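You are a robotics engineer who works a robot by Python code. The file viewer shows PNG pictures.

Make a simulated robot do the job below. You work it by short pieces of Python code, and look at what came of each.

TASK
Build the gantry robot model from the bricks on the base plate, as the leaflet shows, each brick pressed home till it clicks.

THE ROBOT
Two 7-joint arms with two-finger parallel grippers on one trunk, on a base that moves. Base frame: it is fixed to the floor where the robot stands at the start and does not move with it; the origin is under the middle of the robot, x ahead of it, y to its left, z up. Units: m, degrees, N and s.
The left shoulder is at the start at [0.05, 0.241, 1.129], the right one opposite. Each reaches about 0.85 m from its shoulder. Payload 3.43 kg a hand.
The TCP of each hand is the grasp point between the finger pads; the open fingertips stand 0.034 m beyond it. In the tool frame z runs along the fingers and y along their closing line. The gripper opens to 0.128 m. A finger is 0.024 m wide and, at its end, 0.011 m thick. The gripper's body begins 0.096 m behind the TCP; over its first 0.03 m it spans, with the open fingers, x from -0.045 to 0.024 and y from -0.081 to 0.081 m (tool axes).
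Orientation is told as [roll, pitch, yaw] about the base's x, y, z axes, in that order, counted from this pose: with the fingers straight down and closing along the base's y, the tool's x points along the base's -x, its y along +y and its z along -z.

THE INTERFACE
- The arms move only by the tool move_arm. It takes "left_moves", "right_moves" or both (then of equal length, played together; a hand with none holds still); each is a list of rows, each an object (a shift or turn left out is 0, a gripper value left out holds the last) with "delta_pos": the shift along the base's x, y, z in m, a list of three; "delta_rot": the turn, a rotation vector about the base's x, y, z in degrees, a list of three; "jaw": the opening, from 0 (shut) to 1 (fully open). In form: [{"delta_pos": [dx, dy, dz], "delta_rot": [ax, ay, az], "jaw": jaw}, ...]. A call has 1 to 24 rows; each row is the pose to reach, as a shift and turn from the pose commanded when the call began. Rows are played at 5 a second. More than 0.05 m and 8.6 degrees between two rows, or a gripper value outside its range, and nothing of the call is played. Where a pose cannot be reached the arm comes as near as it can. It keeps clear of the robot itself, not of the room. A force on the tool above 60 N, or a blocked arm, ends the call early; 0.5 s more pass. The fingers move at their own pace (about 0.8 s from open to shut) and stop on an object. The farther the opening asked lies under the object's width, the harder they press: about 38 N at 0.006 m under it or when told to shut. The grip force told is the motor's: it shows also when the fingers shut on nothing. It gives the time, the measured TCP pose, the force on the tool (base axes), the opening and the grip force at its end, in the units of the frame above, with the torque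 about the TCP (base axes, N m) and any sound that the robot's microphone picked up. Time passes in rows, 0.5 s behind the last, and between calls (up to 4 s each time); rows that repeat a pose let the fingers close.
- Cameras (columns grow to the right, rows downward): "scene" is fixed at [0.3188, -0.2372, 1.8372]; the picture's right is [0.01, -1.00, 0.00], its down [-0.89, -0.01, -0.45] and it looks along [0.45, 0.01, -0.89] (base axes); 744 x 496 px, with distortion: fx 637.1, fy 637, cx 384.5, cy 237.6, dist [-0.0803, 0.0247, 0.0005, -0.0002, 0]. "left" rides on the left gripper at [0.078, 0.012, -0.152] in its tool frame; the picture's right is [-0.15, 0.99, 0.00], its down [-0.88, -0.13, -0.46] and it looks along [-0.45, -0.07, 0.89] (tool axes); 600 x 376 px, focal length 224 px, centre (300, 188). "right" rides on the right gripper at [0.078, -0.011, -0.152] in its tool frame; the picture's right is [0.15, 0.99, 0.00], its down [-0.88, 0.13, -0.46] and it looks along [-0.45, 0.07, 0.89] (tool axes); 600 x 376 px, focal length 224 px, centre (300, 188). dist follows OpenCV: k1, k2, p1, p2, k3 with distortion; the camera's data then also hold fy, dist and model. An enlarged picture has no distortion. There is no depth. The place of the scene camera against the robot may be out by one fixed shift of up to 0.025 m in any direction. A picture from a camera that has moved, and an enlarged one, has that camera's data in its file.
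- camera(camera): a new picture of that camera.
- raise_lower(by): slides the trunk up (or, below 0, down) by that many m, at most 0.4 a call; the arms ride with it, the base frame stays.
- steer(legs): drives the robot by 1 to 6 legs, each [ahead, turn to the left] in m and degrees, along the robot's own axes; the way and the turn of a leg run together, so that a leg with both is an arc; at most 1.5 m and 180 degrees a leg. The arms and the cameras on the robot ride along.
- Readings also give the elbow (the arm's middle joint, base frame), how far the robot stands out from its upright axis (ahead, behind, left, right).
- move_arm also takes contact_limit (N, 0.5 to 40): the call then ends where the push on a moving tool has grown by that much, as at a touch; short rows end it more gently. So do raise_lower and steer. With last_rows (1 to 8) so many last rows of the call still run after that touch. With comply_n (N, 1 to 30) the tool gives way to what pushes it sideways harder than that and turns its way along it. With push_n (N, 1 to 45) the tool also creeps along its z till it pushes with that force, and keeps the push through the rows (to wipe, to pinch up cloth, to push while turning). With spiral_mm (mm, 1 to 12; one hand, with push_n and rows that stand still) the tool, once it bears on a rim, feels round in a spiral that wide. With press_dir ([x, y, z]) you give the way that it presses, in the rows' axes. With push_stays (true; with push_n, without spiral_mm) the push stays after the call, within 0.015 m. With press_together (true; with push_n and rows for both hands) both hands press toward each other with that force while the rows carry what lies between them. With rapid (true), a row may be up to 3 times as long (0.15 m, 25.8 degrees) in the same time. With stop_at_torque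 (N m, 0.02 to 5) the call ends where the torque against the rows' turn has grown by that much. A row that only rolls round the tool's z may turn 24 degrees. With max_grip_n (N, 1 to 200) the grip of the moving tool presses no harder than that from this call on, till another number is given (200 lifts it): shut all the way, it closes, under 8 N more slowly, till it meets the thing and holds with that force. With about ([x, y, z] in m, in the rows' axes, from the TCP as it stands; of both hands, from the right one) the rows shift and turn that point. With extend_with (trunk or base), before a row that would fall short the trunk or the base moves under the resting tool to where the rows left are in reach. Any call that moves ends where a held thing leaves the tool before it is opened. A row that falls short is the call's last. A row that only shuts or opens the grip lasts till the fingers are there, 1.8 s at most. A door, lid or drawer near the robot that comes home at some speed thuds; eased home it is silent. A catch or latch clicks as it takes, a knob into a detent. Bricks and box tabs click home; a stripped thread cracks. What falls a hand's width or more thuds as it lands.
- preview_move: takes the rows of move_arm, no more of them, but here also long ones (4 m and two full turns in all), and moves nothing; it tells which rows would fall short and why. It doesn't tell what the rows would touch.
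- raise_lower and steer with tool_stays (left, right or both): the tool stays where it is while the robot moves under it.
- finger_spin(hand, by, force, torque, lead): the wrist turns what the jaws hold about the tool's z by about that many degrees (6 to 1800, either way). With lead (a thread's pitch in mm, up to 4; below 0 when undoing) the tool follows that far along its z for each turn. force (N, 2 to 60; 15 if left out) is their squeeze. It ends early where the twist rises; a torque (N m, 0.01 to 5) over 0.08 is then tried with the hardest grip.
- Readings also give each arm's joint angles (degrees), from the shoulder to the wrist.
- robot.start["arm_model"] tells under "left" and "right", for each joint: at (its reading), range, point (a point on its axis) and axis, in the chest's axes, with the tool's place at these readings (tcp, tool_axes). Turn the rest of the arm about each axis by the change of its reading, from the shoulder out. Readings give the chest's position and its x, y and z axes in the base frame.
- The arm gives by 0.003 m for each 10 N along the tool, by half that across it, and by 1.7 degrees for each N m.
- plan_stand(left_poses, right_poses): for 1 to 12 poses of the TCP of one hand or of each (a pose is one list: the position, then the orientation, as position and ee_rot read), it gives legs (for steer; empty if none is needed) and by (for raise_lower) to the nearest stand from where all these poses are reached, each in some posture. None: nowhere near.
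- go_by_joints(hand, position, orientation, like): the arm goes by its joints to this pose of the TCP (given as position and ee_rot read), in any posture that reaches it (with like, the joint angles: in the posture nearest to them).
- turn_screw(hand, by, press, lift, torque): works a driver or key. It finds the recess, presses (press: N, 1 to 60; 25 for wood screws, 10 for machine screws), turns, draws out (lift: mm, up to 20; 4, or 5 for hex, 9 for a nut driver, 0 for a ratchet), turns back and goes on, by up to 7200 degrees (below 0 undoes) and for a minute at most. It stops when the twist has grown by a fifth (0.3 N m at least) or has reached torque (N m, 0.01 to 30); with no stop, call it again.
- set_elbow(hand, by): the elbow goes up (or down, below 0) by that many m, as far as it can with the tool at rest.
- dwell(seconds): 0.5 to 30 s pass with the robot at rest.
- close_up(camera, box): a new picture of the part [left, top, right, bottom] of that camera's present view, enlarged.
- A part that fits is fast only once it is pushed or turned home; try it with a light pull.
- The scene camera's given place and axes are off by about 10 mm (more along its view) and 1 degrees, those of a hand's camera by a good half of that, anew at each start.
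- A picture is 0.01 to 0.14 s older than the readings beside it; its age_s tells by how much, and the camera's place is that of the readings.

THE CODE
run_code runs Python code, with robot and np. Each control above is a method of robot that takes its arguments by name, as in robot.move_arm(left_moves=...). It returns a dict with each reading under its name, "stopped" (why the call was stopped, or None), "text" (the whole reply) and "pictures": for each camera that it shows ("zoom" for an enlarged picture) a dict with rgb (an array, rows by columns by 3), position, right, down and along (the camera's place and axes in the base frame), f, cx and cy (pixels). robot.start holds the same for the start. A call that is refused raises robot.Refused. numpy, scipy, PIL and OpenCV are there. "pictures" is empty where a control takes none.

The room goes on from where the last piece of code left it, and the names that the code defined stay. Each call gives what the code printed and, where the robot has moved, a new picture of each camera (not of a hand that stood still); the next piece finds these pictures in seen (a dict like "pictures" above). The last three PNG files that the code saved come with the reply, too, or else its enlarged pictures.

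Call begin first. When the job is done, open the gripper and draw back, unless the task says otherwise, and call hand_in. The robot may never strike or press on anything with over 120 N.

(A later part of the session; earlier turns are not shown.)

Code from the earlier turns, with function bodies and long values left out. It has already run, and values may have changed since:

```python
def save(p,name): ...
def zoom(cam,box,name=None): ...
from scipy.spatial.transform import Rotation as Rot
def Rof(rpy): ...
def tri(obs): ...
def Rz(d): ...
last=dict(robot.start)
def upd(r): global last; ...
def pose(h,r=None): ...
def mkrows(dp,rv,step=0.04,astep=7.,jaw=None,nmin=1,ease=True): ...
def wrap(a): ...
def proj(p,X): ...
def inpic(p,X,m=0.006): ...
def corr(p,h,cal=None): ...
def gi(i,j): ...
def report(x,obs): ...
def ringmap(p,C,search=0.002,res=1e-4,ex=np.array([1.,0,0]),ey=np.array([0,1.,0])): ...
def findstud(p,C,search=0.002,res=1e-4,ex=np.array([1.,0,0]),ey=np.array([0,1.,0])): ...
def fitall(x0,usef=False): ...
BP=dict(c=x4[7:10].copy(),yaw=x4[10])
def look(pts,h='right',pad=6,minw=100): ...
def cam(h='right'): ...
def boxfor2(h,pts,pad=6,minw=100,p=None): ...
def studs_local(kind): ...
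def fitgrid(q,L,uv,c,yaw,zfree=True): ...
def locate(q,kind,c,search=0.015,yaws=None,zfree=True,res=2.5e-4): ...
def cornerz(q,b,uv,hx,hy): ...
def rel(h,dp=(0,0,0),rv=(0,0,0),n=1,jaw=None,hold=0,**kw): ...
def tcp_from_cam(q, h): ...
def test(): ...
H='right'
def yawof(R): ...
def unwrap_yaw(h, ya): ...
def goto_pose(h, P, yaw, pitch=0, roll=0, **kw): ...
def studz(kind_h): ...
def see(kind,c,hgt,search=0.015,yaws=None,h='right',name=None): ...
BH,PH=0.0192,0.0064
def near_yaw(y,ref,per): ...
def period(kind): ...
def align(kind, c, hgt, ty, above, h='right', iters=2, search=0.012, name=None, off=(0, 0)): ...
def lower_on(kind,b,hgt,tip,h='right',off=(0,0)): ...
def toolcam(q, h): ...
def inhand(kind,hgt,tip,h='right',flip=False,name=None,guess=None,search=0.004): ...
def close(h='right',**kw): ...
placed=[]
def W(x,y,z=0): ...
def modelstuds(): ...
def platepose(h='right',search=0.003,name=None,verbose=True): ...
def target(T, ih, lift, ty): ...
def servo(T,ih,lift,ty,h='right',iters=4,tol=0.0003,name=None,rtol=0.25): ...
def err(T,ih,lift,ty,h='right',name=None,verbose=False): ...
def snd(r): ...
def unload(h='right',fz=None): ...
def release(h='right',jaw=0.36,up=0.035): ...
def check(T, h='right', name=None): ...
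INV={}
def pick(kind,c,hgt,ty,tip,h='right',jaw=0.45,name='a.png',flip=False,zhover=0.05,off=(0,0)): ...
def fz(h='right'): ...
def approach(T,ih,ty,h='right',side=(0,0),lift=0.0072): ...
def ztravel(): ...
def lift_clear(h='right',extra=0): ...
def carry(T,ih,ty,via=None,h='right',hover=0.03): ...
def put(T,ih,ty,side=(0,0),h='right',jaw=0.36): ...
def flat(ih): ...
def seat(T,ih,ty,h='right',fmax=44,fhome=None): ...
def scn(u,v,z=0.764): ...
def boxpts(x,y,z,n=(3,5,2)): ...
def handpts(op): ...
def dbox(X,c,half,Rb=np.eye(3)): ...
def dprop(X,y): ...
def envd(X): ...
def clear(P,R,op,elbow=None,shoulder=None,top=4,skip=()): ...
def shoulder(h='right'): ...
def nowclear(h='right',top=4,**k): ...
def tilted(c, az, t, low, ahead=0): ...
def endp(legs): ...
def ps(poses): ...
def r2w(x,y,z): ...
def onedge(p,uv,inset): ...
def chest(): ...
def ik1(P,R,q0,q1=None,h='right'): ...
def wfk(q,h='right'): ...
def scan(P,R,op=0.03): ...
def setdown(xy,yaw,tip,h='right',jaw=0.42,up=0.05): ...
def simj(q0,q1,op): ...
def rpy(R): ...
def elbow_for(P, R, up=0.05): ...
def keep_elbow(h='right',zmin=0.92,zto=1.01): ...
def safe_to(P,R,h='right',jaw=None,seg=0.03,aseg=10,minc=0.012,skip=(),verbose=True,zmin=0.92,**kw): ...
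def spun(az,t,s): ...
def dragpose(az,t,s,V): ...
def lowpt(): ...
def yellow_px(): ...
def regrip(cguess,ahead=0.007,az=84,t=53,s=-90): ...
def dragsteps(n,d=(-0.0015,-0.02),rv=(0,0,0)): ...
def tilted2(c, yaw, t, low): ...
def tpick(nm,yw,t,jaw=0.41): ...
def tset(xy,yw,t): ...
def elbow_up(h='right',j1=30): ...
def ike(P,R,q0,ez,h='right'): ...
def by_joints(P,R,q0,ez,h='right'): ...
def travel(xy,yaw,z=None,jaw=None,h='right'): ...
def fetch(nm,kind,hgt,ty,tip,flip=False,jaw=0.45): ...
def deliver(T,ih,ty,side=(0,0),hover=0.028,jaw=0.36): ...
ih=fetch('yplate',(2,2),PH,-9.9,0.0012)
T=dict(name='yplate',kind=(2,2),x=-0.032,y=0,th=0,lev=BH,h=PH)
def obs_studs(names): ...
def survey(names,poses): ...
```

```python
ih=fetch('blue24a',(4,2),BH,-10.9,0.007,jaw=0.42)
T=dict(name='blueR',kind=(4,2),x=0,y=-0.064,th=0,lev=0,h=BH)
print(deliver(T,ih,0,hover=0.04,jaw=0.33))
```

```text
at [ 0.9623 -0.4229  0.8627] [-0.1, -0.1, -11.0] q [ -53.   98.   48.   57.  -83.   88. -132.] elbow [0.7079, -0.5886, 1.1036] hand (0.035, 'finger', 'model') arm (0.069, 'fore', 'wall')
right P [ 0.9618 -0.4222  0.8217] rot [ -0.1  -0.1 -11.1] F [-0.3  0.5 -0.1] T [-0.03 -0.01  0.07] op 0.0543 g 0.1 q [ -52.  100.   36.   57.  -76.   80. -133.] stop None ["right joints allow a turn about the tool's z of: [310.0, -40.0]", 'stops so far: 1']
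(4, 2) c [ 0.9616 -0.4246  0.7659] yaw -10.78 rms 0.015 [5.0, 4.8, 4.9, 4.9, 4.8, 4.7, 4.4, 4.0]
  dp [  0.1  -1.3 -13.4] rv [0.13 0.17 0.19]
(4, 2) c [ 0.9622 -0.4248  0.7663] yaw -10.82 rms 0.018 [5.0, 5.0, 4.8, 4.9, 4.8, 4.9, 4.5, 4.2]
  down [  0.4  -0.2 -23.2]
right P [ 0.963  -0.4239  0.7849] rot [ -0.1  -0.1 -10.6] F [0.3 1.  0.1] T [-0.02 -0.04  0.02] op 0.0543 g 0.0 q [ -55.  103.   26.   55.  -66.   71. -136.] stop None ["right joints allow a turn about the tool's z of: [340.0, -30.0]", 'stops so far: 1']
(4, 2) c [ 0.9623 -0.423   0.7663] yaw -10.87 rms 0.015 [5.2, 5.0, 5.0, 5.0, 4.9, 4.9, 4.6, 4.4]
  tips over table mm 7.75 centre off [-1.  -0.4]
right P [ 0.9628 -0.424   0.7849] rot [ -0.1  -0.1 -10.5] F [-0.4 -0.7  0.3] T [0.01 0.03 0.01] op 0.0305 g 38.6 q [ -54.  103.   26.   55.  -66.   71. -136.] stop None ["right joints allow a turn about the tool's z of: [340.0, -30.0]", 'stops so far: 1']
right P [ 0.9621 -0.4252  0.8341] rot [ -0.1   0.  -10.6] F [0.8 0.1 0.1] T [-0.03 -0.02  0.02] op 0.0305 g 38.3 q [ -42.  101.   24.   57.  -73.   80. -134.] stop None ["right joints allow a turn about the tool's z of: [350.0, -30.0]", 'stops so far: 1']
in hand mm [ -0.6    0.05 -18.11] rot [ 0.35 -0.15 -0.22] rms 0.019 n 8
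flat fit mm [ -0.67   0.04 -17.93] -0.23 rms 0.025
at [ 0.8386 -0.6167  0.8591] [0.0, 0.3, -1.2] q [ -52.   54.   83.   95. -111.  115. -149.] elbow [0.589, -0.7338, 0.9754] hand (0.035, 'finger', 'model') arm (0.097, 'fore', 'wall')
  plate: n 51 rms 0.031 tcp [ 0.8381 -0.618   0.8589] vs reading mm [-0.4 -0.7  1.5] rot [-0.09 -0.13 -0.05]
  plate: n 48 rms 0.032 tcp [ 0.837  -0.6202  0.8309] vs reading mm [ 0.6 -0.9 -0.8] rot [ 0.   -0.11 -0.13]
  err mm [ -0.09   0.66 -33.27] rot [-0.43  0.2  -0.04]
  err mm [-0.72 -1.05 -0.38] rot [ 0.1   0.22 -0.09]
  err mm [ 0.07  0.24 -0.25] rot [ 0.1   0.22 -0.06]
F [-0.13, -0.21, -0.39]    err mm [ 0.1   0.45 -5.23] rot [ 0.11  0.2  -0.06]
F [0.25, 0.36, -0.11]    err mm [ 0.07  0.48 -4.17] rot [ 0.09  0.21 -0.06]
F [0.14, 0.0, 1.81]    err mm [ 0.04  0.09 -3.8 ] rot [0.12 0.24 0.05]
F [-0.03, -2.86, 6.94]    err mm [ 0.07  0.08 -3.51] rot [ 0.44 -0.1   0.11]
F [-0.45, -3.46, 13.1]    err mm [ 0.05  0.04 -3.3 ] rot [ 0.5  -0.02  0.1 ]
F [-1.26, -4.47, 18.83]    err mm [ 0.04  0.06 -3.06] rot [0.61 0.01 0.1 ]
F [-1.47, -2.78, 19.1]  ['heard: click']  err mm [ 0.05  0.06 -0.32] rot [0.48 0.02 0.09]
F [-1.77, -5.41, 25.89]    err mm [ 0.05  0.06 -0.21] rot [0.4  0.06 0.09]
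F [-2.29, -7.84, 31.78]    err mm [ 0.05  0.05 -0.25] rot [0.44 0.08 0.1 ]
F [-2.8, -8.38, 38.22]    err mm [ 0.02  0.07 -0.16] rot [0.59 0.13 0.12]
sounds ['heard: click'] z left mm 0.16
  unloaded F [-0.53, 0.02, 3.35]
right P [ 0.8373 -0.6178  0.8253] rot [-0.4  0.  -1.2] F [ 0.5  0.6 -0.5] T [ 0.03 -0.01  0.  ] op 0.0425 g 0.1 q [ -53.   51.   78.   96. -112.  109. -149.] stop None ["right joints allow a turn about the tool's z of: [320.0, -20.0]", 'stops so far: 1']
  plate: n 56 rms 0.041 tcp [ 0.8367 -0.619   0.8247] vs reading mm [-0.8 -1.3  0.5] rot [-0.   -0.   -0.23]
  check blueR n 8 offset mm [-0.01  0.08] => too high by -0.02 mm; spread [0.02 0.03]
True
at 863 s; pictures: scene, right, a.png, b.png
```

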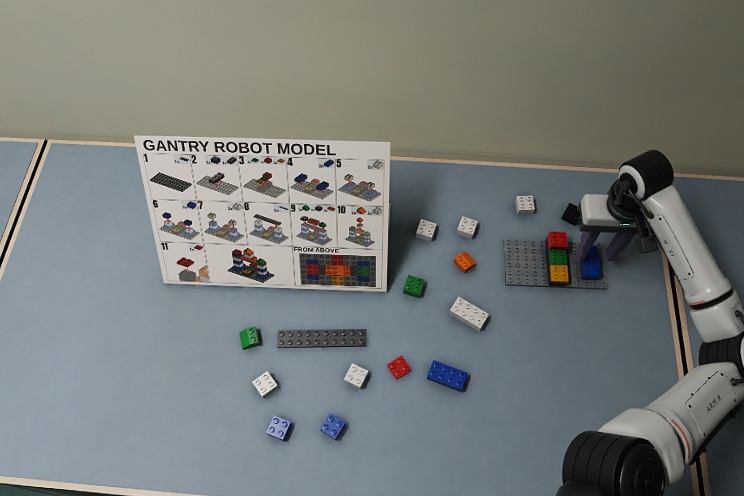

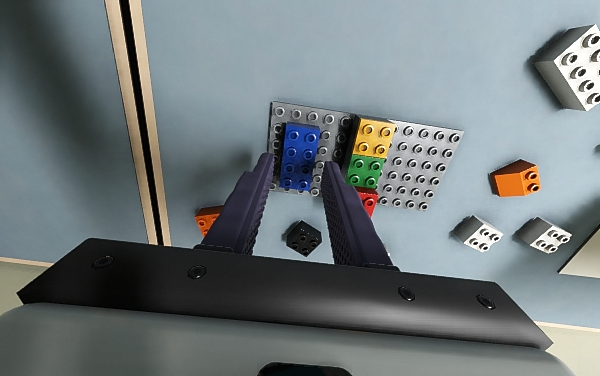

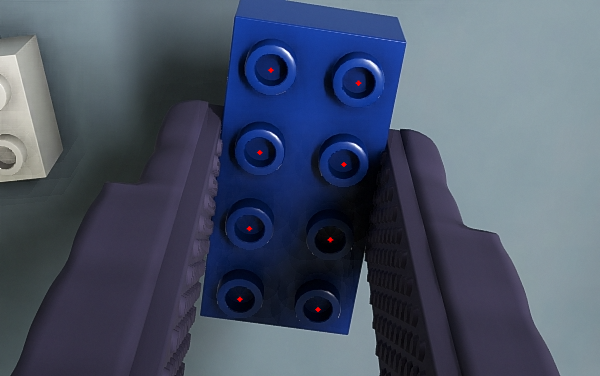

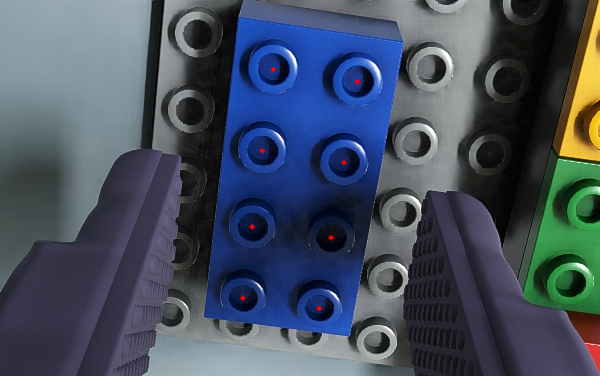

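```python
def mf(h='right'): return np.array(last.get(h+'_mean force',last[h+'_ft_force']))
def seat(T,ih,ty,h='right',fmax=44,fhome=None):
    nst=T.get('nst',4 if T['kind']=='slope' else T['kind'][0]*T['kind'][1])
    fhome=fhome or T.get('fhome') or (22 if nst==4 else 32)
    clicks=[]
    def step(d,n=3):
        r=rel(h,d,n=n,hold=2);print('F',r[h+'_mean force'],r['stopped'] or '',snd(r) or '',end='');clicks.extend(snd(r))
        if r['stopped']: raise Exception(r['stopped'])
        return err(T,ih,0,ty,h)[0]
    eb=step([0,0,-0.0015]);eng=False
    for k in range(18):
        e=np.linalg.norm(eb[:2])
        if eb[2]>-0.0038 and e<0.0006: eng=True;break
        d=np.zeros(3)
        if e>0.0004: d[:2]=eb[:2]*0.6
        if fz(h)<2.5: d[2]=-0.0012 if e<0.001 or eb[2]<-0.006 else 0
        elif fz(h)>5: d[2]=0.001
        if np.linalg.norm(d)<0.0003: d[:2]=eb[:2]*0.5;d[2]=-0.0007
        eb=step(d)
    if not eng: print('NOT ENGAGED');return False
    for k in range(18):
        home=any('click' in c for c in clicks) and eb[2]>-0.001
        if (home and fz(h)>fhome) or fz(h)>fmax or any('pop' in c for c in clicks): break
        dz=-0.0025 if fz(h)<fmax-8 else -0.0015
        d=np.r_[np.clip(mf(h)[:2]/6000,-0.0008,0.0008)+np.array([0.02,0.06])*dz,dz]
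        eb=step(d,4)
    print('sounds',clicks,'z left mm',round(-eb[2]*1000,2))
    return any('click' in c for c in clicks) and eb[2]>-0.001 and not any('pop' in c for c in clicks)
def unload(h='right'):
    for k in range(8):
        F=mf(h)
        if F[2]<3.5 and np.linalg.norm(F[:2])<2.5: break
        dz=min(0.004,max(0,(F[2]-2)/3000))
        r=rel(h,np.r_[np.clip(F[:2]/6000,-0.0008,0.0008)+np.array([0.02,0.06])*dz,dz],n=3,hold=2);print('  u',mf(h),snd(r) or '',end='')
    print()
def release(h='right',jaw=0.36,up=0.035):
    unload(h);r=rel(h,jaw=jaw,hold=2);s=snd(r)
    r=rel(h,[0,0,up],n=5,hold=1);print('released',s+snd(r))
travel([0.64,-0.36],-105,jaw=0.45)
INV['blue24b']=see((4,2),[0.613,-0.345],BH,name='a.png')
```

```text
at [ 0.6406 -0.3592  0.8595] [-0.3, -0.2, -104.9] q [-41.  80.  48. 135. -90. 100.  27.] elbow [0.6815, -0.6534, 1.0438] hand (0.035, 'finger', 'model') arm (0.165, 'elbow', 'table')
(4, 2) c [ 0.6143 -0.3436  0.7638] yaw 69.67 rms 0.015 [4.4, 0, 4.8, 4.9, 5.1, 4.8, 4.9, 4.8]
at 873 s; pictures: scene, right, a.png
```

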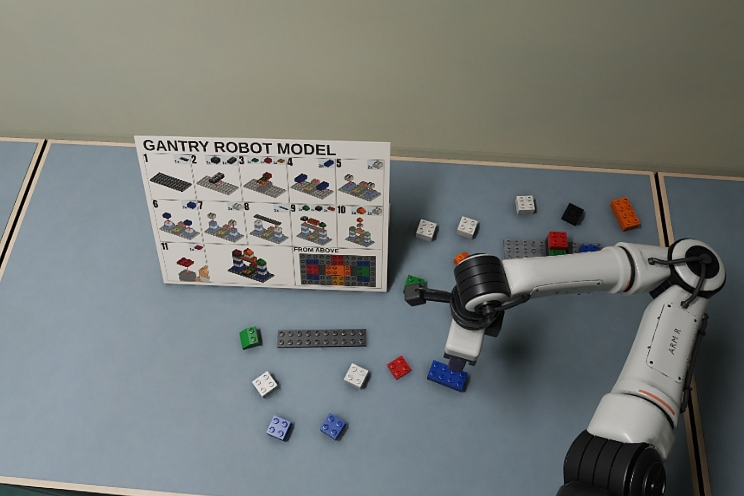

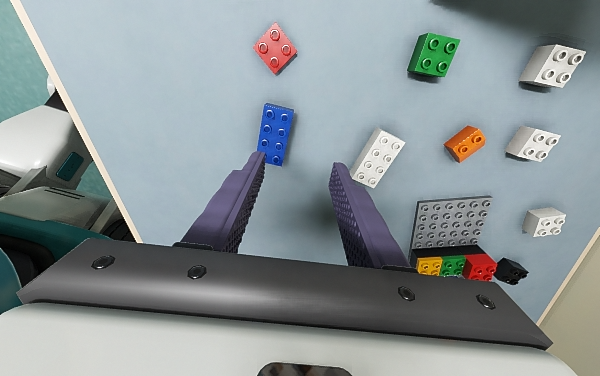

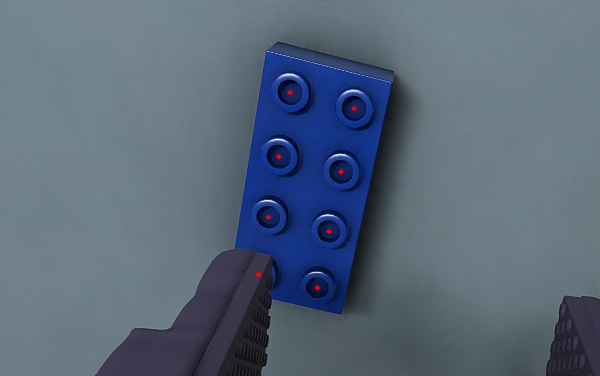

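```python
ih=fetch('blue24b',(4,2),BH,-110.3,0.007)
T=dict(name='blueL',kind=(4,2),x=0,y=0.064,th=0,lev=0,h=BH)
print(deliver(T,ih,0,hover=0.04,jaw=0.33))
```

```text
at [ 0.6157 -0.3445  0.861 ] [0.1, 0.1, -110.2] q [-41.  86.  46. 138. -88.  96.  40.] elbow [0.6923, -0.6349, 1.0694] hand (0.083, 'finger', 'table') arm (0.251, 'elbow', 'model')
right P [ 0.6137 -0.3438  0.8203] rot [   0.1    0.  -110.2] F [-0.2 -0.3  0.1] T [ 0.02  0.01 -0.02] op 0.0573 g 0.0 q [-45.  87.  40. 137. -96.  88.  40.] stop None ["right joints allow a turn about the tool's z of: [130.0, -210.0]", 'stops so far: 1']
(4, 2) c [ 0.6135 -0.3445  0.7663] yaw 69.75 rms 0.013 [4.3, 4.2, 4.9, 4.9, 5.1, 5.1, 5.1, 5.2]
  dp [  0.5  -0.9 -11.2] rv [ 0.09  0.01 -0.07]
(4, 2) c [ 0.6133 -0.3455  0.7669] yaw 69.7 rms 0.012 [4.4, 4.3, 5.1, 5.1, 5.3, 5.1, 5.3, 5.3]
  down [  0.3   0.4 -25.1]
right P [ 0.6142 -0.3441  0.7839] rot [   0.1    0.1 -110.2] F [-0.5  0.5 -0.7] T [-0.03  0.   -0.01] op 0.0573 g 0.1 q [ -48.   88.   34.  136. -101.   81.   40.] stop None ["right joints allow a turn about the tool's z of: [130.0, -210.0]", 'stops so far: 1']
(4, 2) c [ 0.6139 -0.3436  0.7676] yaw 69.61 rms 0.01 [4.4, 4.3, 5.0, 5.1, 5.1, 5.1, 5.2, 5.3]
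  tips over table mm 7.16 centre off [-0.1 -0.2]
right P [ 0.6142 -0.3441  0.7839] rot [   0.1    0.1 -110.1] F [-0.3 -0.4 -1. ] T [ 0.02 -0.02 -0.04] op 0.0305 g 38.4 q [ -48.   88.   34.  136. -101.   81.   40.] stop None ["right joints allow a turn about the tool's z of: [130.0, -210.0]", 'stops so far: 1']
right P [ 0.6136 -0.3446  0.8342] rot [   0.     0.1 -110.1] F [-0.5  0.6 -0.8] T [-0.01 -0.07  0.  ] op 0.0305 g 37.6 q [-42.  86.  40. 138. -93.  92.  39.] stop None ["right joints allow a turn about the tool's z of: [130.0, -210.0]", 'stops so far: 1']
in hand mm [ -0.01   0.05 -17.43] rot [-0.07 -0.2  -0.07] rms 0.016 n 8
flat fit mm [ -0.09   0.04 -17.23] -0.06 rms 0.018
at [ 0.8401 -0.4913  0.8627] [-0.5, -0.2, -1.5] q [ -46.   66.   66.   99. -105.  110. -128.] elbow [0.642, -0.6969, 1.003] hand (0.041, 'finger', 'model') arm (0.186, 'elbow', 'table')
  plate: n 44 rms 0.053 tcp [ 0.8401 -0.4927  0.8616] vs reading mm [-0.  -0.1 -0.8] rot [ 0.1   0.   -0.17]
  plate: n 39 rms 0.048 tcp [ 0.8395 -0.4922  0.8293] vs reading mm [ 0.1 -1.2 -0.3] rot [ 0.04 -0.03 -0.12]
  err mm [  0.34   0.58 -32.35] rot [-0.5  -0.29 -0.23]
  err mm [-0.54 -1.08  0.41] rot [0.07 0.15 0.28]
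  err mm [-0.48  0.02 -0.6 ] rot [0.06 0.13 0.31]
F [-0.41, 0.31, 0.04]    err mm [ 0.48 -0.01 -5.58] rot [0.09 0.1  0.3 ]
F [0.01, 0.05, -0.33]    err mm [ 0.46 -0.02 -5.5 ] rot [0.11 0.09 0.31]
F [-0.69, -0.42, 0.73]    err mm [ 0.06  0.08 -3.94] rot [0.06 0.05 0.06]
F [-0.78, -0.04, 1.18]    err mm [ 0.06  0.09 -3.93] rot [0.05 0.07 0.07]
F [0.09, -0.78, 4.1]    err mm [ 0.03  0.11 -3.61] rot [0.09 0.16 0.07]
F [-0.69, 0.41, 7.6]    err mm [ 0.03  0.09 -3.5 ] rot [-0.04  0.24  0.04]
F [-1.44, -3.07, 14.41]    err mm [ 0.03  0.09 -3.21] rot [0.15 0.26 0.06]
F [0.44, -1.48, 17.74]    err mm [ 0.01  0.09 -3.07] rot [0.05 0.48 0.04]
F [-0.06, -2.85, 21.47]    err mm [ 0.    0.09 -2.84] rot [0.05 0.6  0.04]
F [-2.56, -0.55, 20.72]  ['heard: click']  err mm [-0.04  0.1  -0.15] rot [-0.07  0.35  0.04]
F [-0.54, -1.88, 25.18]    err mm [-0.03  0.09 -0.17] rot [-0.01  0.35  0.03]
F [-1.43, -1.14, 30.9]    err mm [-0.06  0.07 -0.14] rot [-0.09  0.4   0.03]
F [-1.97, -2.78, 34.63]    err mm [-0.16  0.03  0.01] rot [-0.2   0.7   0.01]
sounds ['heard: click'] z left mm -0.01
  u [ 1.03 -0.61 25.99]   u [ 1.83  2.94 17.55]   u [-0.59  2.38 11.55]   u [0.3  2.05 3.99]   u [0.07 1.72 4.62]   u [0.48 2.05 3.21] 
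released []
  plate: n 48 rms 0.043 tcp [ 0.8385 -0.4915  0.8228] vs reading mm [-0.3 -1.5  0.5] rot [ 0.06 -0.08 -0.08]
  check blueL n 8 offset mm [ 0.05 -0.01] => too high by 0.12 mm; spread [0.02 0.05]
True
at 922 s; pictures: scene, right, a.png, b.png
```

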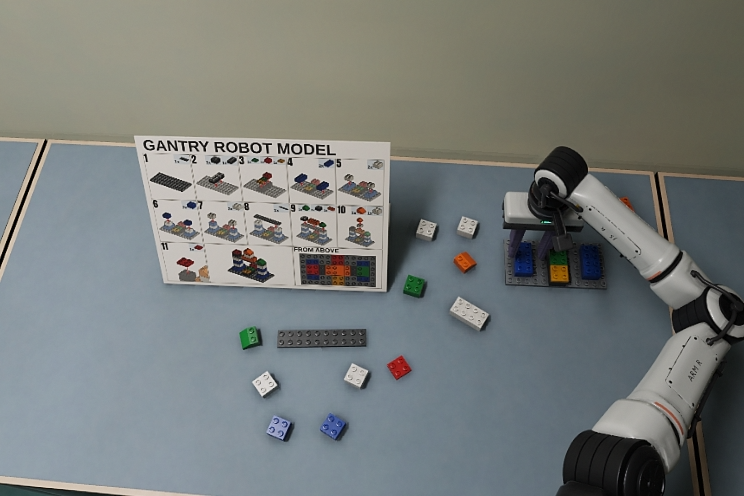

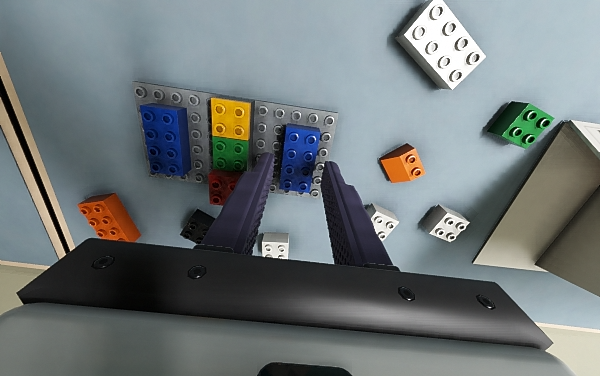

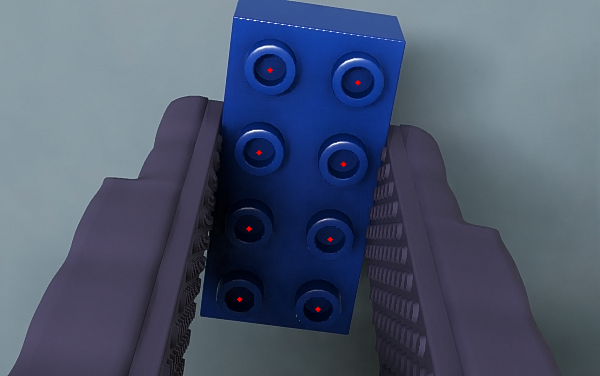

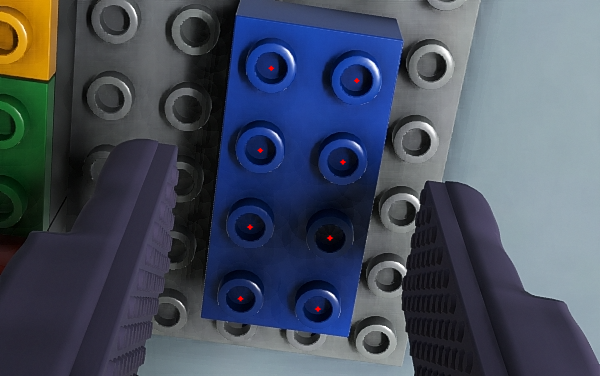

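```python
r=upd(robot.raise_lower(by=0.045));print(r['stopped'],last['chest position'],snd(r))
zoom('left',[200,80,440,260],'c.png')
ih=fetch('whiteA',(2,2),BH,-86+90,0.007,jaw=0.42)
T=dict(name='whiteR1',kind=(2,2),x=0,y=-0.064,th=0,lev=BH,h=BH)
print(deliver(T,ih,0,jaw=0.35))
```

```text
None [0.1738, -0.4456, 1.1239] []
at [ 0.9628 -0.5021  0.8615] [-0.3, 0.3, 4.1] q [ -47.   86.   46.   59.  -92.   88. -154.] elbow [0.6966, -0.634, 1.1065] hand (0.038, 'finger', 'model') arm (0.064, 'fore', 'wall')
right P [ 0.9604 -0.5048  0.8208] rot [ 0.4 -0.3  4.2] F [ 0.3  0.  -1.1] T [-0.01  0.02  0.01] op 0.0537 g 0.1 q [ -49.   86.   40.   59.  -88.   80. -154.] stop None ["right joints allow a turn about the tool's z of: [320.0, -10.0]", 'stops so far: 1']
(2, 2) c [ 0.9616 -0.5049  0.7675] yaw 4.02 rms 0.006 [5.6, 5.5, 5.0, 3.9]
  dp [  2.2   0.3 -13.3] rv [-0.27  0.35 -0.02]
(2, 2) c [ 0.9619 -0.5047  0.7656] yaw 4.02 rms 0.017 [5.4, 5.5, 4.9, 4.1]
  down [ -0.7  -1.7 -23.6]
right P [ 0.9638 -0.5058  0.783 ] rot [-0.2  0.2  4.1] F [0.6 0.4 0.5] T [0.01 0.   0.02] op 0.0537 g 0.0 q [ -56.   92.   29.   54.  -72.   69. -158.] stop None ["right joints allow a turn about the tool's z of: [330.0, -10.0]", 'stops so far: 1']
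(2, 2) c [ 0.9625 -0.5053  0.7659] yaw 3.92 rms 0.036 [5.3, 5.2, 4.9, 4.0]
  tips over table mm 6.84 centre off [0.  1.1]
right P [ 0.9631 -0.5058  0.7832] rot [-0.2  0.1  4.1] F [ 0.1 -0.1 -0.5] T [ 0.01  0.02 -0.03] op 0.0305 g 37.6 q [ -56.   92.   28.   54.  -72.   69. -158.] stop None ["right joints allow a turn about the tool's z of: [330.0, -10.0]", 'stops so far: 1']
right P [ 0.9628 -0.5051  0.8337] rot [-0.2  0.1  4.1] F [-0.2 -0.2  0.4] T [-0.01 -0.03  0.03] op 0.0305 g 38.1 q [ -46.   87.   38.   58.  -88.   83. -155.] stop None ["right joints allow a turn about the tool's z of: [320.0, -10.0]", 'stops so far: 1']
in hand mm [  0.34   0.14 -17.56] rot [-0.05 -1.33 -0.08] rms 0.021 n 4
flat fit mm [  0.02   0.1  -16.82] -0.06 rms 0.05
at [ 0.8354 -0.621   0.8618] [-0.1, -0.3, -1.3] q [ -50.   50.   77.   96. -114.  110. -150.] elbow [0.5781, -0.7403, 1.0058] hand (0.035, 'finger', 'model') arm (0.106, 'fore', 'wall')
  plate: n 49 rms 0.043 tcp [ 0.835  -0.6205  0.8618] vs reading mm [-0.1 -2.  -0.7] rot [-0.01 -0.1  -0.04]
  plate: n 43 rms 0.039 tcp [ 0.8364 -0.6197  0.8347] vs reading mm [ 1.  -1.6 -0.2] rot [ 0.02 -0.04 -0.06]
  err mm [ -0.18   0.32 -19.  ] rot [-0.04  0.16  0.29]
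  err mm [ 0.1   0.24 -0.67] rot [-0.05  0.08 -0.24]
F [0.11, 0.0, 0.28]    err mm [ 0.18 -0.69 -6.65] rot [-0.07  0.11 -0.24]
F [0.33, 0.08, -0.07]    err mm [ 0.21  0.49 -4.82] rot [-0.06  0.08 -0.2 ]
F [-1.16, -0.01, 0.89]    err mm [-0.33  0.39 -4.55] rot [-0.03 -0.   -0.21]
F [-0.74, -0.04, 2.76]    err mm [ 0.2  -0.16 -3.63] rot [-0.06  0.1  -0.1 ]
F [-0.27, -1.0, 6.55]    err mm [ 0.19 -0.16 -3.48] rot [ 0.    0.19 -0.09]
F [1.04, -1.35, 9.04]    err mm [ 0.16 -0.18 -1.29] rot [ 0.09  0.44 -0.11]
F [0.67, -0.27, 10.6]  ['heard: click']  err mm [ 0.16 -0.17 -0.47] rot [-0.06  0.37 -0.13]
F [-1.27, -0.98, 16.93]    err mm [ 0.16 -0.15 -0.44] rot [-0.05  0.19 -0.15]
F [-1.81, -3.97, 22.83]    err mm [ 0.16 -0.17 -0.41] rot [-0.01  0.12 -0.16]
sounds ['heard: click'] z left mm 0.41
  u [-1.47  0.05 14.46]   u [1.67 1.4  5.56]   u [-0.29  1.77  3.56]   u [-0.17 -0.23  2.01] 
released []
  plate: n 50 rms 0.048 tcp [ 0.8357 -0.619   0.843 ] vs reading mm [-0.2 -0.6  1.1] rot [ 0.09 -0.07 -0.23]
  check whiteR1 n 4 offset mm [0.04 0.12] => too high by 0.15 mm; spread [0.03 0.03]
True
at 963 s; pictures: scene, right, left, c.png, a.png, b.png
```

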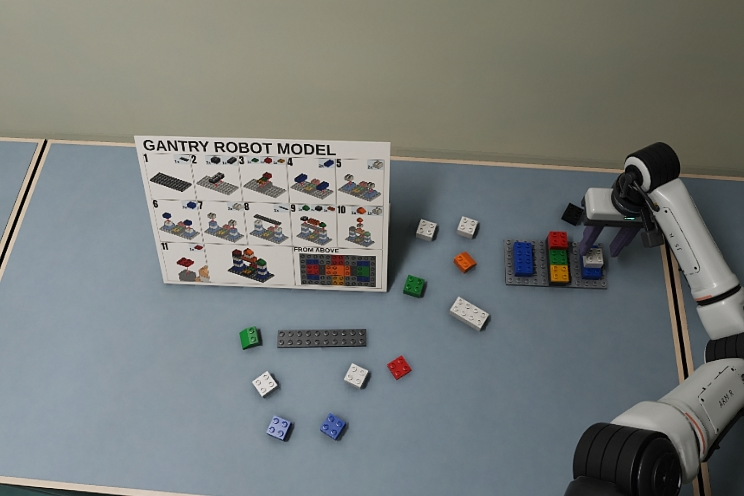

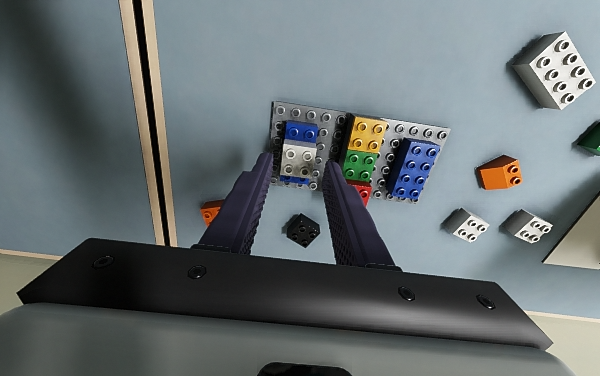

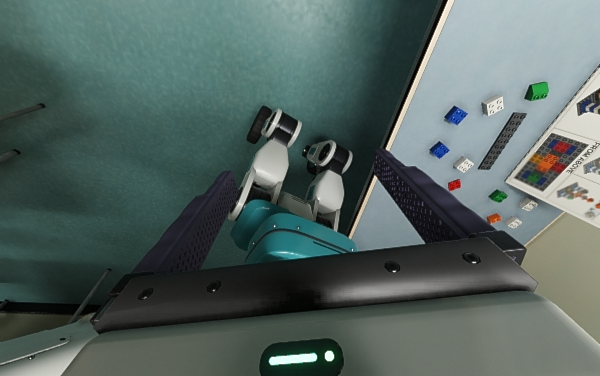

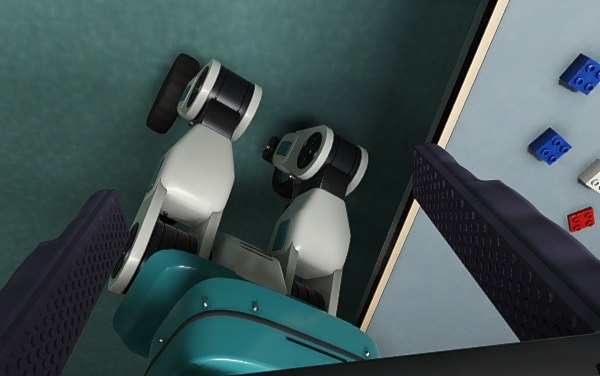

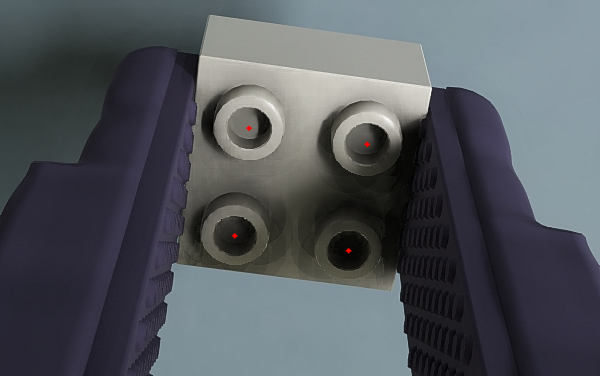

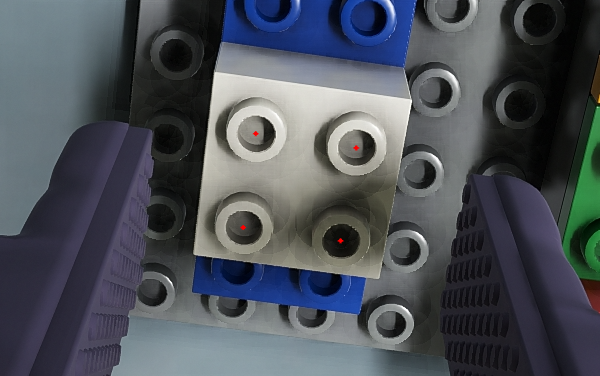

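```python
ih=fetch('whiteE',(2,2),BH,-20,0.007,jaw=0.42)
T=dict(name='whiteL1',kind=(2,2),x=0,y=0.064,th=0,lev=BH,h=BH)
print(deliver(T,ih,0,jaw=0.35))
```

```text
at [ 0.9085 -0.3876  0.86  ] [-0.3, 0.0, -19.6] q [ -43.   95.   33.   74.  -84.   81. -110.] elbow [0.7069, -0.6018, 1.1415] hand (0.033, 'finger', 'model') arm (0.124, 'fore', 'wall')
right P [ 0.9071 -0.3882  0.8231] rot [  0.2   0.2 -20.2] F [0.7 0.7 0.6] T [0.   0.01 0.01] op 0.0535 g 0.1 q [ -48.   96.   30.   73.  -80.   74. -110.] stop None ["right joints allow a turn about the tool's z of: [280.0, -60.0]", 'stops so far: 1']
(2, 2) c [ 0.907  -0.3885  0.7666] yaw -19.94 rms 0.009 [5.8, 5.7, 5.3, 5.3]
  dp [  0.2   0.4 -15.6] rv [-0.28 -0.15  0.15]
(2, 2) c [ 0.9069 -0.3876  0.7669] yaw -19.98 rms 0.006 [5.5, 5.4, 5.2, 5.2]
  down [  0.5  -0.6 -23.2]
right P [ 0.9093 -0.389   0.7835] rot [  0.3  -0.2 -20. ] F [-0.9 -0.2 -0.1] T [ 0.02 -0.01 -0.02] op 0.0535 g 0.1 q [ -53.  101.   23.   71.  -73.   63. -112.] stop None ["right joints allow a turn about the tool's z of: [340.0, -60.0]", 'stops so far: 1']
(2, 2) c [ 0.9073 -0.388   0.7668] yaw -19.98 rms 0.009 [5.4, 5.3, 5.1, 5.1]
  tips over table mm 7.14 centre off [-0.4  0.4]
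right P [ 0.9092 -0.3891  0.7834] rot [  0.3  -0.2 -20. ] F [-0.1 -0.2  0.8] T [0.01 0.01 0.01] op 0.0305 g 38.2 q [ -53.  101.   23.   71.  -73.   63. -112.] stop None ["right joints allow a turn about the tool's z of: [340.0, -60.0]", 'stops so far: 1']
right P [ 0.9082 -0.3878  0.8338] rot [  0.2  -0.2 -20. ] F [-0.1 -0.7  0.2] T [ 0.02 -0.01  0.04] op 0.0305 g 37.8 q [ -40.   96.   23.   74.  -80.   74. -110.] stop None ["right joints allow a turn about the tool's z of: [280.0, -60.0]", 'stops so far: 1']
in hand mm [ -0.23   0.12 -17.51] rot [-0.08 -0.53  0.05] rms 0.013 n 4
flat fit mm [ -0.36   0.11 -17.21] 0.07 rms 0.021
at [ 0.8404 -0.4926  0.8597] [-0.1, -0.3, -1.6] q [ -44.   63.   60.   99. -108.  104. -129.] elbow [0.6359, -0.7008, 1.031] hand (0.041, 'finger', 'model') arm (0.147, 'fore', 'wall')
  plate: n 40 rms 0.043 tcp [ 0.8397 -0.4923  0.8598] vs reading mm [ 0.4 -0.1 -0.8] rot [ 0.05 -0.06 -0.08]
  plate: n 36 rms 0.042 tcp [ 0.8402 -0.4918  0.8368] vs reading mm [-0.7 -0.8  0.3] rot [ 0.01  0.03 -0.13]
  err mm [ -0.49   0.17 -20.75] rot [-0.43  0.15 -0.22]
  err mm [ 0.63  0.08 -0.  ] rot [ 0.17 -0.17  0.1 ]
  err mm [0.64 0.19 0.  ] rot [ 0.17 -0.24  0.12]
  err mm [-0.04  0.27 -0.05] rot [ 0.15 -0.2   0.1 ]
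F [0.34, 0.04, 0.26]    err mm [ 0.01  0.28 -5.43] rot [ 0.18 -0.22  0.12]
F [-0.28, -0.02, 0.03]    err mm [ 0.02  0.26 -4.44] rot [ 0.17 -0.18  0.12]
F [0.28, 0.03, 0.12]    err mm [-0.11 -0.01 -3.73] rot [ 0.13 -0.17  0.09]
F [-2.01, -0.62, 4.53]    err mm [-0.15 -0.05 -3.22] rot [ 0.16 -0.35  0.08]
F [-0.54, 0.44, 7.98]    err mm [-0.14 -0.03 -2.95] rot [ 0.08 -0.09  0.04]
F [-0.36, 0.11, 7.78]    err mm [-0.13 -0.03 -0.45] rot [ 0.12 -0.09  0.05]
F [-1.23, -0.42, 11.8]  ['heard: click']  err mm [-0.1  -0.04 -0.26] rot [0.05 0.06 0.04]
F [-2.35, -2.21, 17.84]    err mm [-0.13 -0.03 -0.12] rot [-0.05  0.26  0.02]
F [-0.36, -3.25, 21.76]    err mm [-0.12 -0.04 -0.11] rot [-0.03  0.27  0.01]
F [-1.3, -2.37, 27.35]    err mm [-0.12 -0.03 -0.11] rot [-0.05  0.29  0.01]
sounds ['heard: click'] z left mm 0.11
  u [-0.56  1.68 18.74]   u [-0.12  1.27 10.36]   u [-1.43  0.72  4.93]   u [1.13 1.25 3.14] 
released []
  plate: n 45 rms 0.05 tcp [ 0.8379 -0.4926  0.8414] vs reading mm [-0.7  0.4 -0.5] rot [ 0.02 -0.01 -0.03]
  check whiteL1 n 4 offset mm [ 0.08 -0.02] => too high by 0.21 mm; spread [0.03 0.04]
True
at 1008 s; pictures: scene, right, a.png, b.png
```

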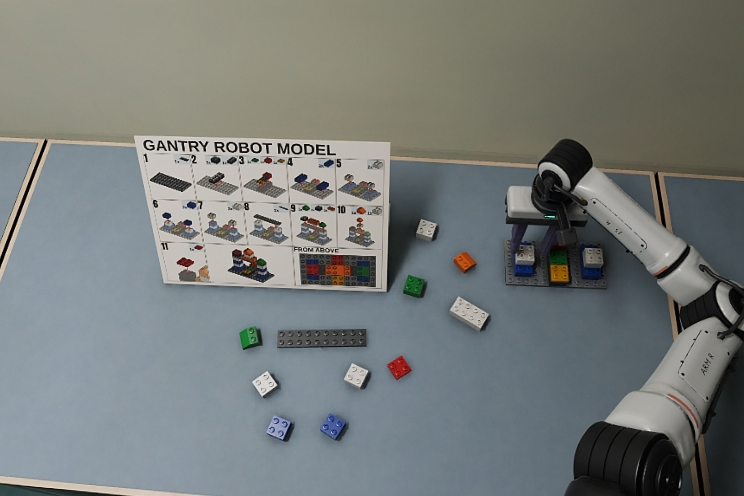

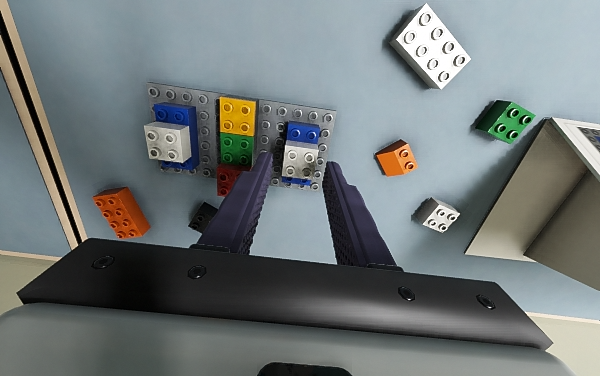

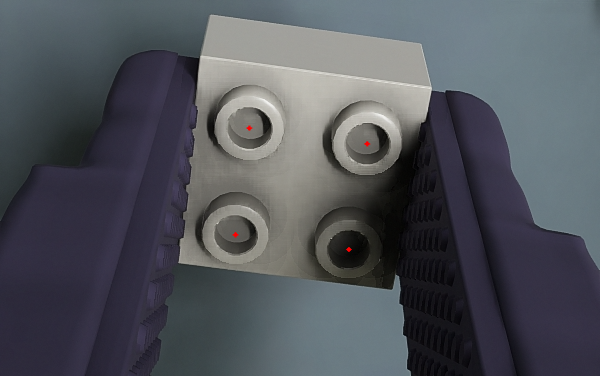

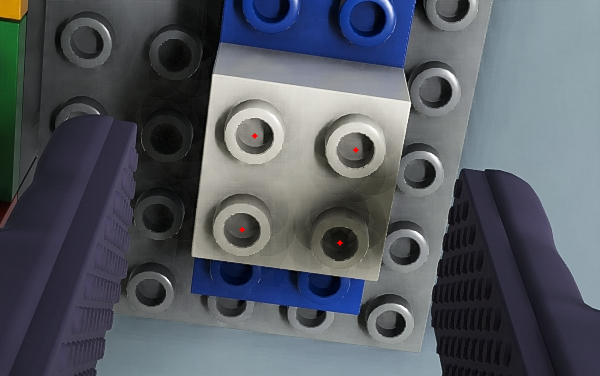

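```python
travel([0.66,-0.30],-20,0.86)
def preview(ways):
    P0,Rc=pose(H);rows=[]
    for P,yw in ways: rows.append({'delta_pos':[float(a) for a in np.array(P)-P0],'delta_rot':[0,0,float(wrap(yw-yawof(Rc)))]})
    r=robot.preview_move(right_moves=rows);print(r['text'][:600])
for nm,yw in (('blueB',-30),('blueA',-20),('whiteC',-50),('whiteD',-24),('gslope',-72)):
    c=INV[nm]['c'];print(nm);preview([([c[0],c[1],0.86],yw),([c[0],c[1],0.783],yw)])
ch,hd=chest()
for nm,yw in (('blueB',-30),('blueA',-20)):
    c=INV[nm]['c'];print(nm);scan([c[0],c[1],0.783],Rof([0,0,yw]))
```

```text
at [ 0.6605 -0.3     0.8577] [-0.4, 0.0, -20.1] q [-39. 100.  29. 123. -89.  77. -57.] elbow [0.7087, -0.5868, 1.1628] hand (0.034, 'finger', 'model') arm (0.199, 'fore', 'sheet')
blueB
right hand would fall short: row 2 (row 2: joint 1, 2 at its end (1 is at the shoulder); short by 0.02 m and 0.0 degrees; another posture of the arm reaches the last pose; with extend_with the robot looks for a place from which the rows are in reach)
blueA
right hand would fall short: row 1, 2 (row 1: joint 1, 2 at its end (1 is at the shoulder); short by 0.048 m and 0.0 degrees; another posture of the arm reaches the last pose; with extend_with the robot looks for a place from which the rows are in reach)
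whiteC
right hand would fall short: row 1, 2 (row 1: joint 1, 2 at its end (1 is at the shoulder); short by 0.052 m and 5.0 degrees; another posture of the arm reaches the last pose; with extend_with the robot looks for a place from which the rows are in reach)
whiteD
every row is in reach
gslope
right hand would fall short: row 1, 2 (row 1: joint 1, 2 at its end (1 is at the shoulder); short by 0.083 m and 13.0 degrees; another posture of the arm reaches the last pose; with extend_with the robot looks for a place from which the rows are in reach)
blueB
   34 [  91.   43. -111.  110.  -97.   71.  -18.] [ 0.694 -0.374  1.121] [(0.136, 'rail', 'table'), (0.163, 'wrist', 'table')]
   32 [  74.   45.  -90.  110. -105.   83.  -21.] [ 0.694 -0.392  1.06 ] [(0.136, 'rail', 'table'), (0.163, 'wrist', 'table')]
   15 [ 63.  45. -77. 110.  70. -90. 157.] [ 0.687 -0.401  1.024] [(0.136, 'rail', 'table'), (0.163, 'wrist', 'table')]
   11 [  45.   38.  -54.  110.   59. -104.  151.] [ 0.656 -0.412  0.956] [(0.136, 'rail', 'table'), (0.151, 'elbow', 'table')]
blueA
   31 [  94.   27. -116.   88.  -85.   66.  -37.] [ 0.648 -0.302  1.139] [(0.136, 'rail', 'table'), (0.163, 'wrist', 'table')]
   31 [  75.   31.  -88.   88. -102.   84.  -38.] [ 0.655 -0.324  1.056] [(0.136, 'rail', 'table'), (0.163, 'wrist', 'table')]
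   30 [ 77.  31. -91.  88.  79. -82. 142.] [ 0.656 -0.322  1.064] [(0.136, 'rail', 'table'), (0.163, 'wrist', 'table')]
   12 [  54.   25.  -56.   88.   56. -103.  133.] [ 0.618 -0.337  0.963] [(0.136, 'rail', 'table'), (0.158, 'elbow', 'table')]
at 1016 s; pictures: scene, right
```

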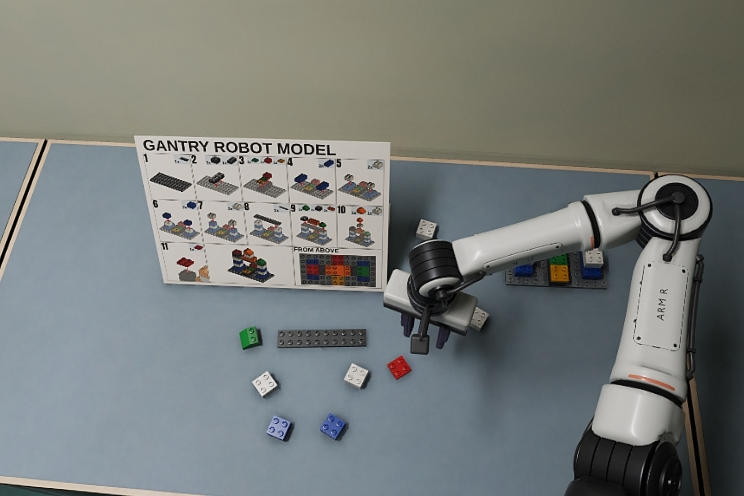

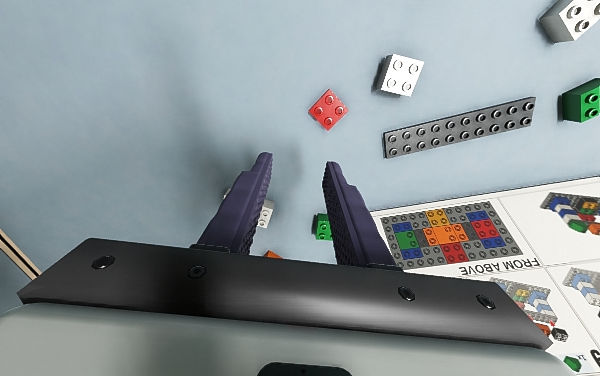

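```python
by_joints([0.66,-0.30,0.88],Rof([0,0,-20]),[78,98,-85,123,-89,80,-57],1.13)
ih=fetch('blueB',(2,2),BH,-30,0.007,jaw=0.42)
T=dict(name='blueR2',kind=(2,2),x=0,y=-0.064,th=0,lev=2*BH,h=BH)
print(deliver(T,ih,0,jaw=0.35))
```

```text
[-39. 100.  29. 123. -89.  77. -57.] -> [ 102.   85. -104.  124.  -91.   87.  -57.] 0.0 (((0.082, 'finger', 'table'), array([ 0.66 , -0.3  ,  0.858])), array([ 0.658, -0.326,  0.858]), array([ 0.68, -0.3 ,  0.88]))
right P [ 0.6597 -0.2995  0.8829] rot [  0.1   0.  -20.3] F [0.8 0.5 1.1] T [-0.08  0.03  0.  ] op 0.0451 g 0.0 q [ 80.  85. -83. 124. -92.  88. -57.] stop None ['stops so far: 1']
at [ 0.5197 -0.1475  0.8606] [-0.6, 0.1, -30.4] q [ 78.  46. -84. 112. -98.  91. -20.] elbow [0.6969, -0.3948, 1.095] hand (0.084, 'finger', 'table') arm (0.218, 'elbow', 'sheet')
right P [ 0.5216 -0.1533  0.8221] rot [  0.2  -0.1 -29.8] F [-0.3  0.3 -0.2] T [ 0.05 -0.03 -0.02] op 0.0536 g 0.0 q [  74.   46.  -86.  112. -103.   87.  -21.] stop None ["right joints allow a turn about the tool's z of: [200.0, -150.0]", 'stops so far: 1']
(2, 2) c [ 0.5199 -0.1496  0.7668] yaw -29.95 rms 0.015 [4.9, 4.8, 4.9, 4.8]
  dp [ -0.    2.3 -14.2] rv [-0.09  0.05 -0.13]
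(2, 2) c [ 0.5205 -0.1524  0.767 ] yaw -30.02 rms 0.008 [5.1, 4.9, 4.8, 4.9]
  down [  0.4  -0.5 -23.6]
right P [ 0.5216 -0.1489  0.7837] rot [  0.2   0.  -29.8] F [-0.8  0.4  0.8] T [0.01 0.02 0.02] op 0.0536 g 0.0 q [  70.   45.  -88.  108. -107.   83.  -21.] stop None ["right joints allow a turn about the tool's z of: [200.0, -150.0]", 'stops so far: 1']
(2, 2) c [ 0.521  -0.1507  0.7658] yaw -29.94 rms 0.013 [5.0, 4.9, 4.9, 4.9]
  tips over table mm 7.51 centre off [ 1.  -0.8]
right P [ 0.5216 -0.1489  0.7836] rot [  0.2   0.  -30.4] F [ 0.6 -0.7 -0.1] T [0.02 0.   0.01] op 0.0302 g 37.8 q [  70.   45.  -88.  108. -107.   83.  -21.] stop None ["right joints allow a turn about the tool's z of: [200.0, -150.0]", 'stops so far: 1']
right P [ 0.5192 -0.1509  0.8343] rot [  0.2   0.  -30.4] F [-0.6 -0.5  0.1] T [0.   0.02 0.01] op 0.0302 g 38.3 q [  75.   46.  -85.  112. -102.   89.  -20.] stop None ["right joints allow a turn about the tool's z of: [190.0, -150.0]", 'stops so far: 1']
in hand mm [  1.37   0.17 -17.66] rot [ 0.02 -0.43  0.16] rms 0.003 n 4
flat fit mm [  1.26   0.16 -17.41] 0.16 rms 0.014
at [ 0.835  -0.6201  0.8614] [0.2, 0.0, -1.4] q [  72.  125.  -92.   96.  -81.   73. -146.] elbow [0.5811, -0.7606, 1.1828] hand (0.035, 'finger', 'model') arm (0.188, 'fore', 'wall')
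  plate: n 46 rms 0.048 tcp [ 0.8345 -0.6198  0.861 ] vs reading mm [1.  0.1 0.2] rot [ 0.02 -0.09 -0.17]
  plate: n 44 rms 0.046 tcp [ 0.8354 -0.6194  0.8561] vs reading mm [-1.2 -0.9 -0.2] rot [ 0.09 -0.08 -0.17]
  err mm [ -0.35  -0.   -20.59] rot [-0.16  0.12 -0.  ]
  err mm [1.16 0.92 0.52] rot [ 0.14 -0.2   0.06]
  err mm [ 0.11 -0.06 -0.01] rot [ 0.15 -0.19  0.04]
F [-0.3, 0.42, -0.31]    err mm [ 0.07 -0.13 -6.08] rot [ 0.14 -0.19  0.03]
F [0.3, -0.2, 0.17]    err mm [ 0.1  -0.1  -5.04] rot [ 0.13 -0.19  0.04]
F [0.34, -0.09, -0.43]    err mm [ 0.09 -0.2  -4.03] rot [ 0.16 -0.19  0.04]
F [0.23, -0.21, 1.13]    err mm [-0.15 -0.28 -3.46] rot [ 0.15 -0.17 -0.08]
F [-0.52, -0.21, 6.44]    err mm [-0.19 -0.27 -2.93] rot [ 0.15 -0.08 -0.07]
F [-1.06, -0.9, 11.04]    err mm [-0.18 -0.28 -2.47] rot [ 0.16 -0.02 -0.04]
F [0.41, 0.37, 9.15]  ['heard: click']  err mm [-0.16 -0.25  0.12] rot [ 0.02  0.09 -0.07]
F [-0.14, -1.38, 15.72]    err mm [-0.15 -0.28  0.14] rot [ 0.06  0.11 -0.06]
F [-2.14, 0.37, 19.66]    err mm [-0.17 -0.26  0.15] rot [ 0.02  0.08 -0.06]
F [0.07, -0.66, 26.39]    err mm [-0.15 -0.26  0.16] rot [ 0.03  0.14 -0.05]
sounds ['heard: click'] z left mm -0.16
  u [ 0.55  0.47 16.87]   u [-1.24  1.38  7.9 ]   u [-0.63  0.51  3.94]   u [-1.06  0.23  4.23]   u [ 1.48 -0.66  2.19] 
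released []
  plate: n 50 rms 0.041 tcp [ 0.8341 -0.6184  0.8622] vs reading mm [ 0.9 -1.1 -0.7] rot [-0.05 -0.12 -0.01]
  check blueR2 n 4 offset mm [0.01 0.2 ] => too high by 0.06 mm; spread [0.01 0.03]
True
at 1075 s; pictures: scene, right, a.png, b.png
```

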